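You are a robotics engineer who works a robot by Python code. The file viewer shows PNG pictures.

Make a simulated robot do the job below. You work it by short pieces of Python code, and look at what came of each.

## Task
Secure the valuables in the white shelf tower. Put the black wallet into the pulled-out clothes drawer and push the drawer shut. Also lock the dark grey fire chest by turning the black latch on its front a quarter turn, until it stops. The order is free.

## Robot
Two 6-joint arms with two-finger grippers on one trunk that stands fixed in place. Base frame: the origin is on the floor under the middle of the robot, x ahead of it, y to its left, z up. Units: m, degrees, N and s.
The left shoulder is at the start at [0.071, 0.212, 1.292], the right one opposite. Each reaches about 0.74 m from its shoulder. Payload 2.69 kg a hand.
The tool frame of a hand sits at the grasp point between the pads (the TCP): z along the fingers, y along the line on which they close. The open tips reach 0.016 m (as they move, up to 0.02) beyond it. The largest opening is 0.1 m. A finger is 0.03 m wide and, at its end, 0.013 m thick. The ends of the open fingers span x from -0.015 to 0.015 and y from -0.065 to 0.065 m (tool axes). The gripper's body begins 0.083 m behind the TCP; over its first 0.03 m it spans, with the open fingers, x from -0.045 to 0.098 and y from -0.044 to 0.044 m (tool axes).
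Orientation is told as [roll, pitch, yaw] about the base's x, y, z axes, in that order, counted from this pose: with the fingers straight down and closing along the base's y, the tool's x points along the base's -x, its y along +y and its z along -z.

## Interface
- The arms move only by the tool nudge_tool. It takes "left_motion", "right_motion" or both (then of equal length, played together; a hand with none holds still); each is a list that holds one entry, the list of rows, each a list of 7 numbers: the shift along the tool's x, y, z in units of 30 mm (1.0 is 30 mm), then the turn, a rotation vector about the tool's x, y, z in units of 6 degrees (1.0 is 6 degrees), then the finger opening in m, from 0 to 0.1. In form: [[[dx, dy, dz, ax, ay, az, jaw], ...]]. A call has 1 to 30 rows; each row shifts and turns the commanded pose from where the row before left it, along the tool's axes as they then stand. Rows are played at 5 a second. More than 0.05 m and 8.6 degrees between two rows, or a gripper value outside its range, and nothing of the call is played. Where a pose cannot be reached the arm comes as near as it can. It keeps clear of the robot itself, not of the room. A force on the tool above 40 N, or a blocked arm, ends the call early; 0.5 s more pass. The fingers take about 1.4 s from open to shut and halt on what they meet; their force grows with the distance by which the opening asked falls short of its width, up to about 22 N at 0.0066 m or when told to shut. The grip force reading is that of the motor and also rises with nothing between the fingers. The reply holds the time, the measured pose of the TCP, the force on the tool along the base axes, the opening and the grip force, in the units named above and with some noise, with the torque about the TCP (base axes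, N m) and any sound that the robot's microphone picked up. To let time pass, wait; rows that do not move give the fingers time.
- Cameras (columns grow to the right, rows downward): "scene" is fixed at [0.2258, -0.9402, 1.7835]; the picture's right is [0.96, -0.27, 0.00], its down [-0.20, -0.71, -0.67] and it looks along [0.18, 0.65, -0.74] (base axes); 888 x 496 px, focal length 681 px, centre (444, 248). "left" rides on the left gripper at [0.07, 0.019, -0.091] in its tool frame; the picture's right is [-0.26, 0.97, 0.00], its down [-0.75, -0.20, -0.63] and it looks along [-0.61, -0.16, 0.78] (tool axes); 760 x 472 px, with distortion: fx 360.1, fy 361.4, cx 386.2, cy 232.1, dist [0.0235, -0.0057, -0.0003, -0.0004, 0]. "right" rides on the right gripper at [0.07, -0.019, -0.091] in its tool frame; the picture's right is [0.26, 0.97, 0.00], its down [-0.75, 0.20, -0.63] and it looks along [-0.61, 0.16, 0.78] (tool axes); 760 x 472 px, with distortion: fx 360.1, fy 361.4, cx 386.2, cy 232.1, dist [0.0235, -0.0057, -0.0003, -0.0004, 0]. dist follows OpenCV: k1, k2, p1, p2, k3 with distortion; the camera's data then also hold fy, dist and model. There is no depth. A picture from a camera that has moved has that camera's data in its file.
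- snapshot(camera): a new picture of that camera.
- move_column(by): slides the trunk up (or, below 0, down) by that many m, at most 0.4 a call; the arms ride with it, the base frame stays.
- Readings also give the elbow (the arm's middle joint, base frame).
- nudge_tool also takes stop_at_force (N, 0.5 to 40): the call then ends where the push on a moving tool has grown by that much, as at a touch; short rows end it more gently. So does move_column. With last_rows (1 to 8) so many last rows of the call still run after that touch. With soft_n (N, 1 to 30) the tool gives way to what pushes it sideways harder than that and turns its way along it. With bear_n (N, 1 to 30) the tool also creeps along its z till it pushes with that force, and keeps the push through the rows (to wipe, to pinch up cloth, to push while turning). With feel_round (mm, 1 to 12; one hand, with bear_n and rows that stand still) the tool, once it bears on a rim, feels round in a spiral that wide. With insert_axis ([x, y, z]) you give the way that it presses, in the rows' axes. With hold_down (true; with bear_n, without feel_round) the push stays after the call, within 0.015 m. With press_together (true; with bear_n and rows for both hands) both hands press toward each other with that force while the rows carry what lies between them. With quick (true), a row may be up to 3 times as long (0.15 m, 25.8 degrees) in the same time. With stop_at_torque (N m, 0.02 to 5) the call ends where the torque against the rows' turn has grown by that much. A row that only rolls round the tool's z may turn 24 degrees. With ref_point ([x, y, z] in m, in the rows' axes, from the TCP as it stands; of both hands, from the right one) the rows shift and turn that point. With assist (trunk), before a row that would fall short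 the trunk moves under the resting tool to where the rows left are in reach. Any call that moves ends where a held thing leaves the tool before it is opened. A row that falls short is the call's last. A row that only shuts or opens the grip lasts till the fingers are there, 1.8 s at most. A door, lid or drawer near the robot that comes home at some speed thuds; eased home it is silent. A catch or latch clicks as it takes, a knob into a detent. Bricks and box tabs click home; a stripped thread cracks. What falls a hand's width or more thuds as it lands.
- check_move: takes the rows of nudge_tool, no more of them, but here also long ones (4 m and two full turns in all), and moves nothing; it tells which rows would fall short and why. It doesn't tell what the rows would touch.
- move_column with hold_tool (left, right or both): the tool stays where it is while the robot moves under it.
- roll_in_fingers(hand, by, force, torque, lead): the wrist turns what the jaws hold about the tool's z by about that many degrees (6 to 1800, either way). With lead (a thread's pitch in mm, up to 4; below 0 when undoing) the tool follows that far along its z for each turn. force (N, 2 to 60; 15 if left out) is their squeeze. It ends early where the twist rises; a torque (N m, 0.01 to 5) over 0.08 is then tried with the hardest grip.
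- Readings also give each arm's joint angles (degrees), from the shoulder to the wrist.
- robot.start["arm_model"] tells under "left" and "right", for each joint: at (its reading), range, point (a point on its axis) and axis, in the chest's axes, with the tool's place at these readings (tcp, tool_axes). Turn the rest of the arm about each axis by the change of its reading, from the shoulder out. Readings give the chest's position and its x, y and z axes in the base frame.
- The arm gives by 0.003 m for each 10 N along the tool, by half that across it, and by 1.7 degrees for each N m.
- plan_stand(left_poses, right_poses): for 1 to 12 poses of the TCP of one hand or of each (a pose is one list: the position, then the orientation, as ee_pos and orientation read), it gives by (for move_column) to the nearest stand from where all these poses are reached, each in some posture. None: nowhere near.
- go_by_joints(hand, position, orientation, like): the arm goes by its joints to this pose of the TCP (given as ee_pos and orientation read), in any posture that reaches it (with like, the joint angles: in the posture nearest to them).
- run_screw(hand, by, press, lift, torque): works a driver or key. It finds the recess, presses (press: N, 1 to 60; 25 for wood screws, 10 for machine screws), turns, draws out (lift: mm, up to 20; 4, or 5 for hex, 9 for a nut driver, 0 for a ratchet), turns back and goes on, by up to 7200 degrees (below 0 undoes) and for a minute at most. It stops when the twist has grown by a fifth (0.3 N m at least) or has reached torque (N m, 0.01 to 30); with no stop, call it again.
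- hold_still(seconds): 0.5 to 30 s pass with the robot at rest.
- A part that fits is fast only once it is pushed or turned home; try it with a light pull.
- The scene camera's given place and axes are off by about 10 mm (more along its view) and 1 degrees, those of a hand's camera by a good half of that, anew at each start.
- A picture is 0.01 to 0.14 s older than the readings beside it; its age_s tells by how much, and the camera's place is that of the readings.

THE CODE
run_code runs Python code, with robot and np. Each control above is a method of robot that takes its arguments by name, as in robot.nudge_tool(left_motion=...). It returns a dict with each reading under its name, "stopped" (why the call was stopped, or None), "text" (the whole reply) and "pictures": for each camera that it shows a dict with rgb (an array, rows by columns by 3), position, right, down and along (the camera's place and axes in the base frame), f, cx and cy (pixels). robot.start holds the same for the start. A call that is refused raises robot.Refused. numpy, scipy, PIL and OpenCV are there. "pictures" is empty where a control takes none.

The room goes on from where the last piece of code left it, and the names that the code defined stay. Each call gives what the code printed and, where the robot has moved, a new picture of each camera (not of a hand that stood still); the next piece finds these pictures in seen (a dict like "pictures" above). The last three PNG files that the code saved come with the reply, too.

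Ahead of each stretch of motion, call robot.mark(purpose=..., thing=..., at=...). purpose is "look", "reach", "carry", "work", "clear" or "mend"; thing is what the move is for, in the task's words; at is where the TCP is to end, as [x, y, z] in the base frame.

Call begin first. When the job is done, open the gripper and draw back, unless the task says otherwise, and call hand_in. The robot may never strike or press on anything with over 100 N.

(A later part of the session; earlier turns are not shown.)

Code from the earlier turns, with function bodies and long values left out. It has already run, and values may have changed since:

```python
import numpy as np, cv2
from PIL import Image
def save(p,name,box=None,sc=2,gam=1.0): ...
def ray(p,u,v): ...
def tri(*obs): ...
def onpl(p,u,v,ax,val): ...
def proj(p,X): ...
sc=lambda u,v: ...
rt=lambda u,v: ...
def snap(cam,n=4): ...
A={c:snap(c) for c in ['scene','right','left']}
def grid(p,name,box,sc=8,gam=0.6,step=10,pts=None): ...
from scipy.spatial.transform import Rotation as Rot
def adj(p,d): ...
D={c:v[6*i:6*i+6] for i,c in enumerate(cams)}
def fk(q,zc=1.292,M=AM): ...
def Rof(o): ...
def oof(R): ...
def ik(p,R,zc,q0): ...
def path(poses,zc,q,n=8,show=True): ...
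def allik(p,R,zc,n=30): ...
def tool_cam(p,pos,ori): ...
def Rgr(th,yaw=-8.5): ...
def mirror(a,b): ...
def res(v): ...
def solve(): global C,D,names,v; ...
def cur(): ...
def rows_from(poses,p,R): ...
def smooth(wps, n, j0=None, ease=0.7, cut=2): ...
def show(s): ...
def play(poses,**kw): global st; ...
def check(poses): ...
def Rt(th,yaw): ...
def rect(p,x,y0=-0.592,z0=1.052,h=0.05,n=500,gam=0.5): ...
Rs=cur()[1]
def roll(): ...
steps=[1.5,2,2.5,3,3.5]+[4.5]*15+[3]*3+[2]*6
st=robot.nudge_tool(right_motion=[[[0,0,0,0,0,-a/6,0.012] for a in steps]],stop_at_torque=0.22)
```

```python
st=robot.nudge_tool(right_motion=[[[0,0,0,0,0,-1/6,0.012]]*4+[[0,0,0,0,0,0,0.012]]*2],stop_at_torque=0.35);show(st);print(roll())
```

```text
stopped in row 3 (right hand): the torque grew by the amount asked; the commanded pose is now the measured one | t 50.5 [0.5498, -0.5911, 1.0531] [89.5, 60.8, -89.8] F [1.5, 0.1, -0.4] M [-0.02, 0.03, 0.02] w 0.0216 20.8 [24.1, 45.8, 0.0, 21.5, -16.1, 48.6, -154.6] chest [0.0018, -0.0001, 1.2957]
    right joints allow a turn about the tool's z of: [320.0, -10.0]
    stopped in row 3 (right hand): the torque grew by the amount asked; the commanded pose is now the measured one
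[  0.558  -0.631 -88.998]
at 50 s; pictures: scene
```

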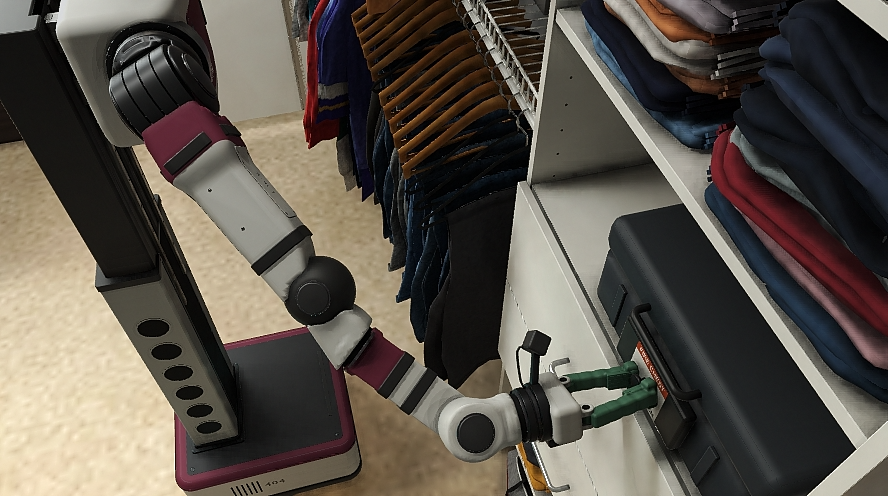

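```python
p,R=cur();tg=p+[-0.10,0,0]
robot.mark(purpose='clear',thing='black latch of the fire chest',at=tg.tolist())
ps=smooth([(p+[-0.025,0,0],R,0.05),(tg,R,0.1)],9,j0=0.045,cut=0)
play([(p,R,0.045)]+ps)
sf=adj(snap('scene'),D['scene']);rf=adj(snap('right'),D['right'])
d=np.abs(sf['rgb'].astype(int)-A['scene']['rgb'].astype(int)).max(2)
Image.fromarray(np.clip(d*4,0,255).astype(np.uint8)).save('b.png')
grid(sf,'a.png',(480,150,888,496),3,0.6,step=40)
```

```text
None | t 53.5 [0.4485, -0.5912, 1.0524] [89.8, 61.1, -89.4] F [0.0, 0.6, -0.7] M [0.03, 0.0, -0.02] w 0.0997 0.0 [-7.6, 52.4, 0.0, 62.4, 6.8, 34.6, -162.3] chest [-0.001, 0.0011, 1.2934]
    right joints allow a turn about the tool's z of: [330.0, -10.0]
at 54 s; pictures: scene, right, b.png, a.png
```

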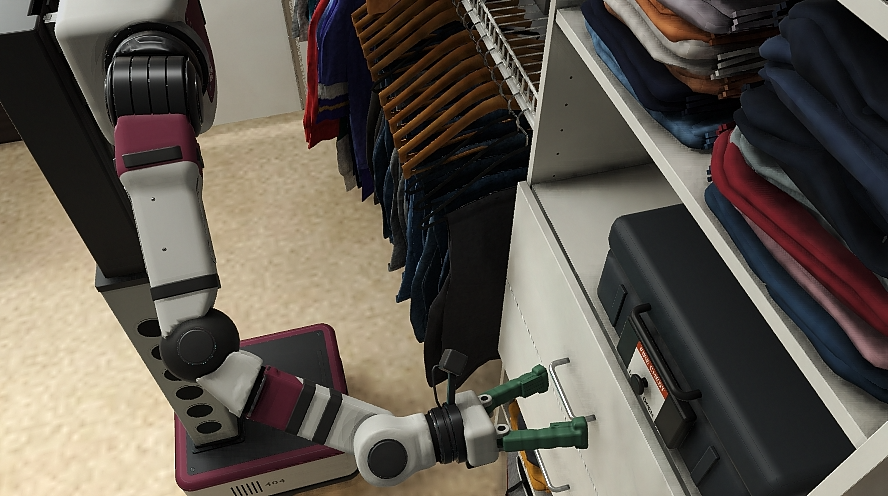

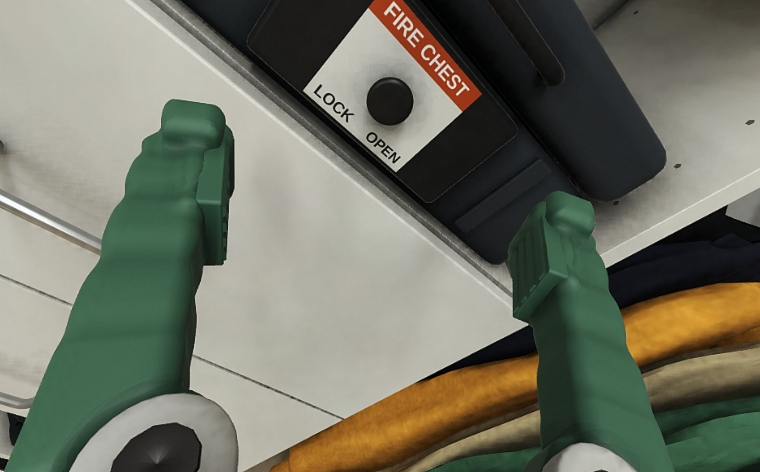

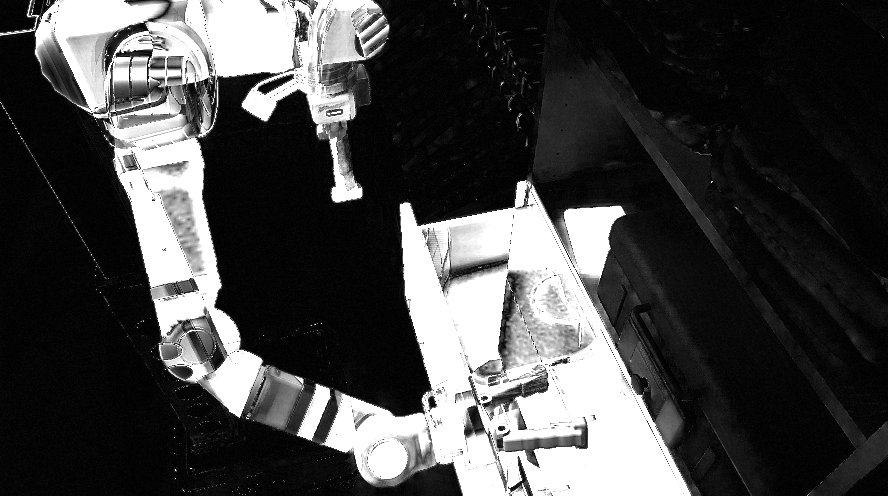

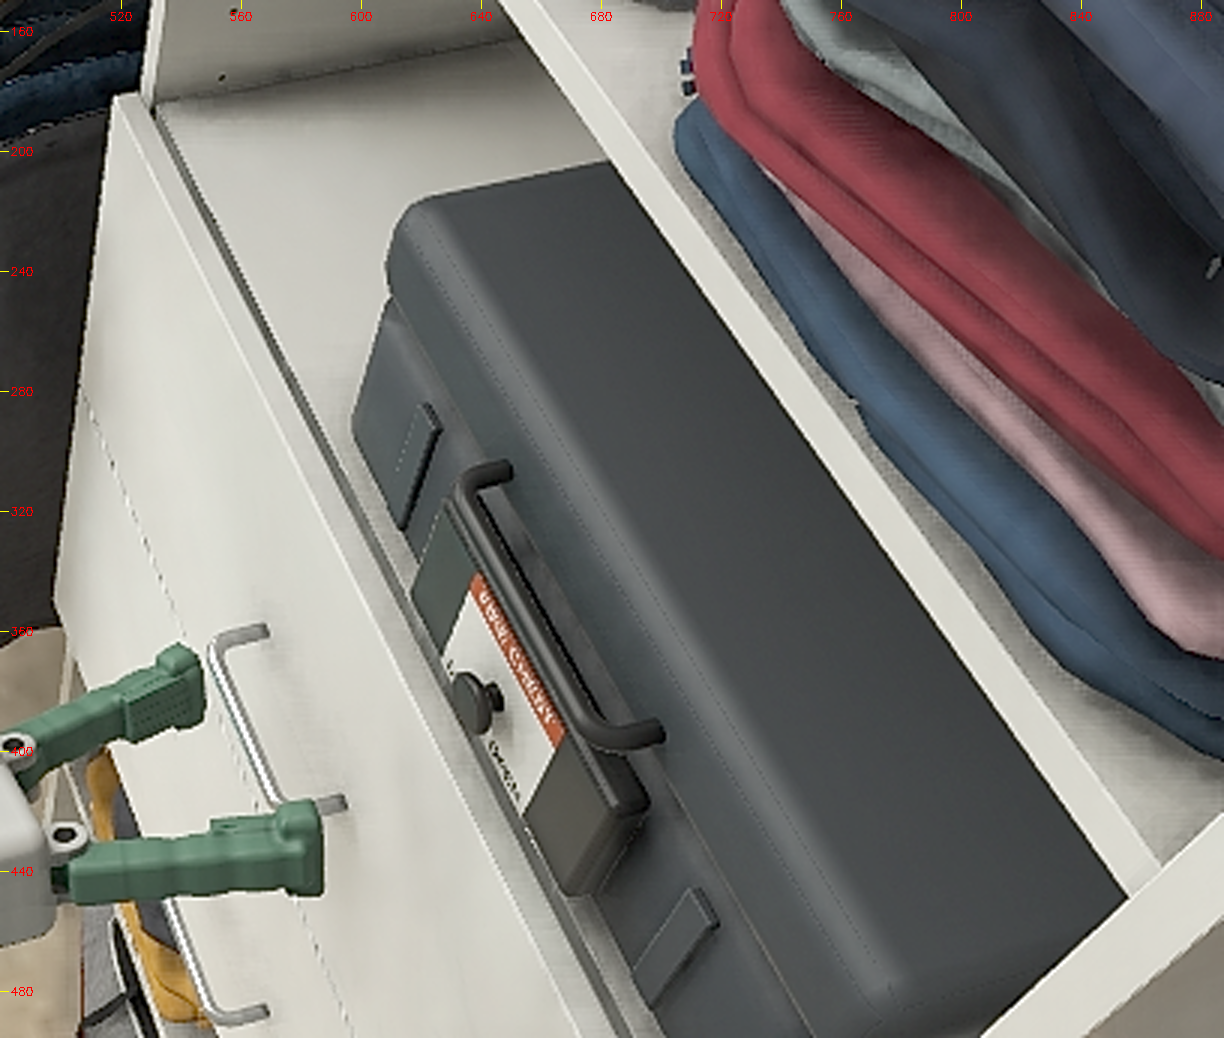

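Request:
hand_in()

```text
Handed in.
```

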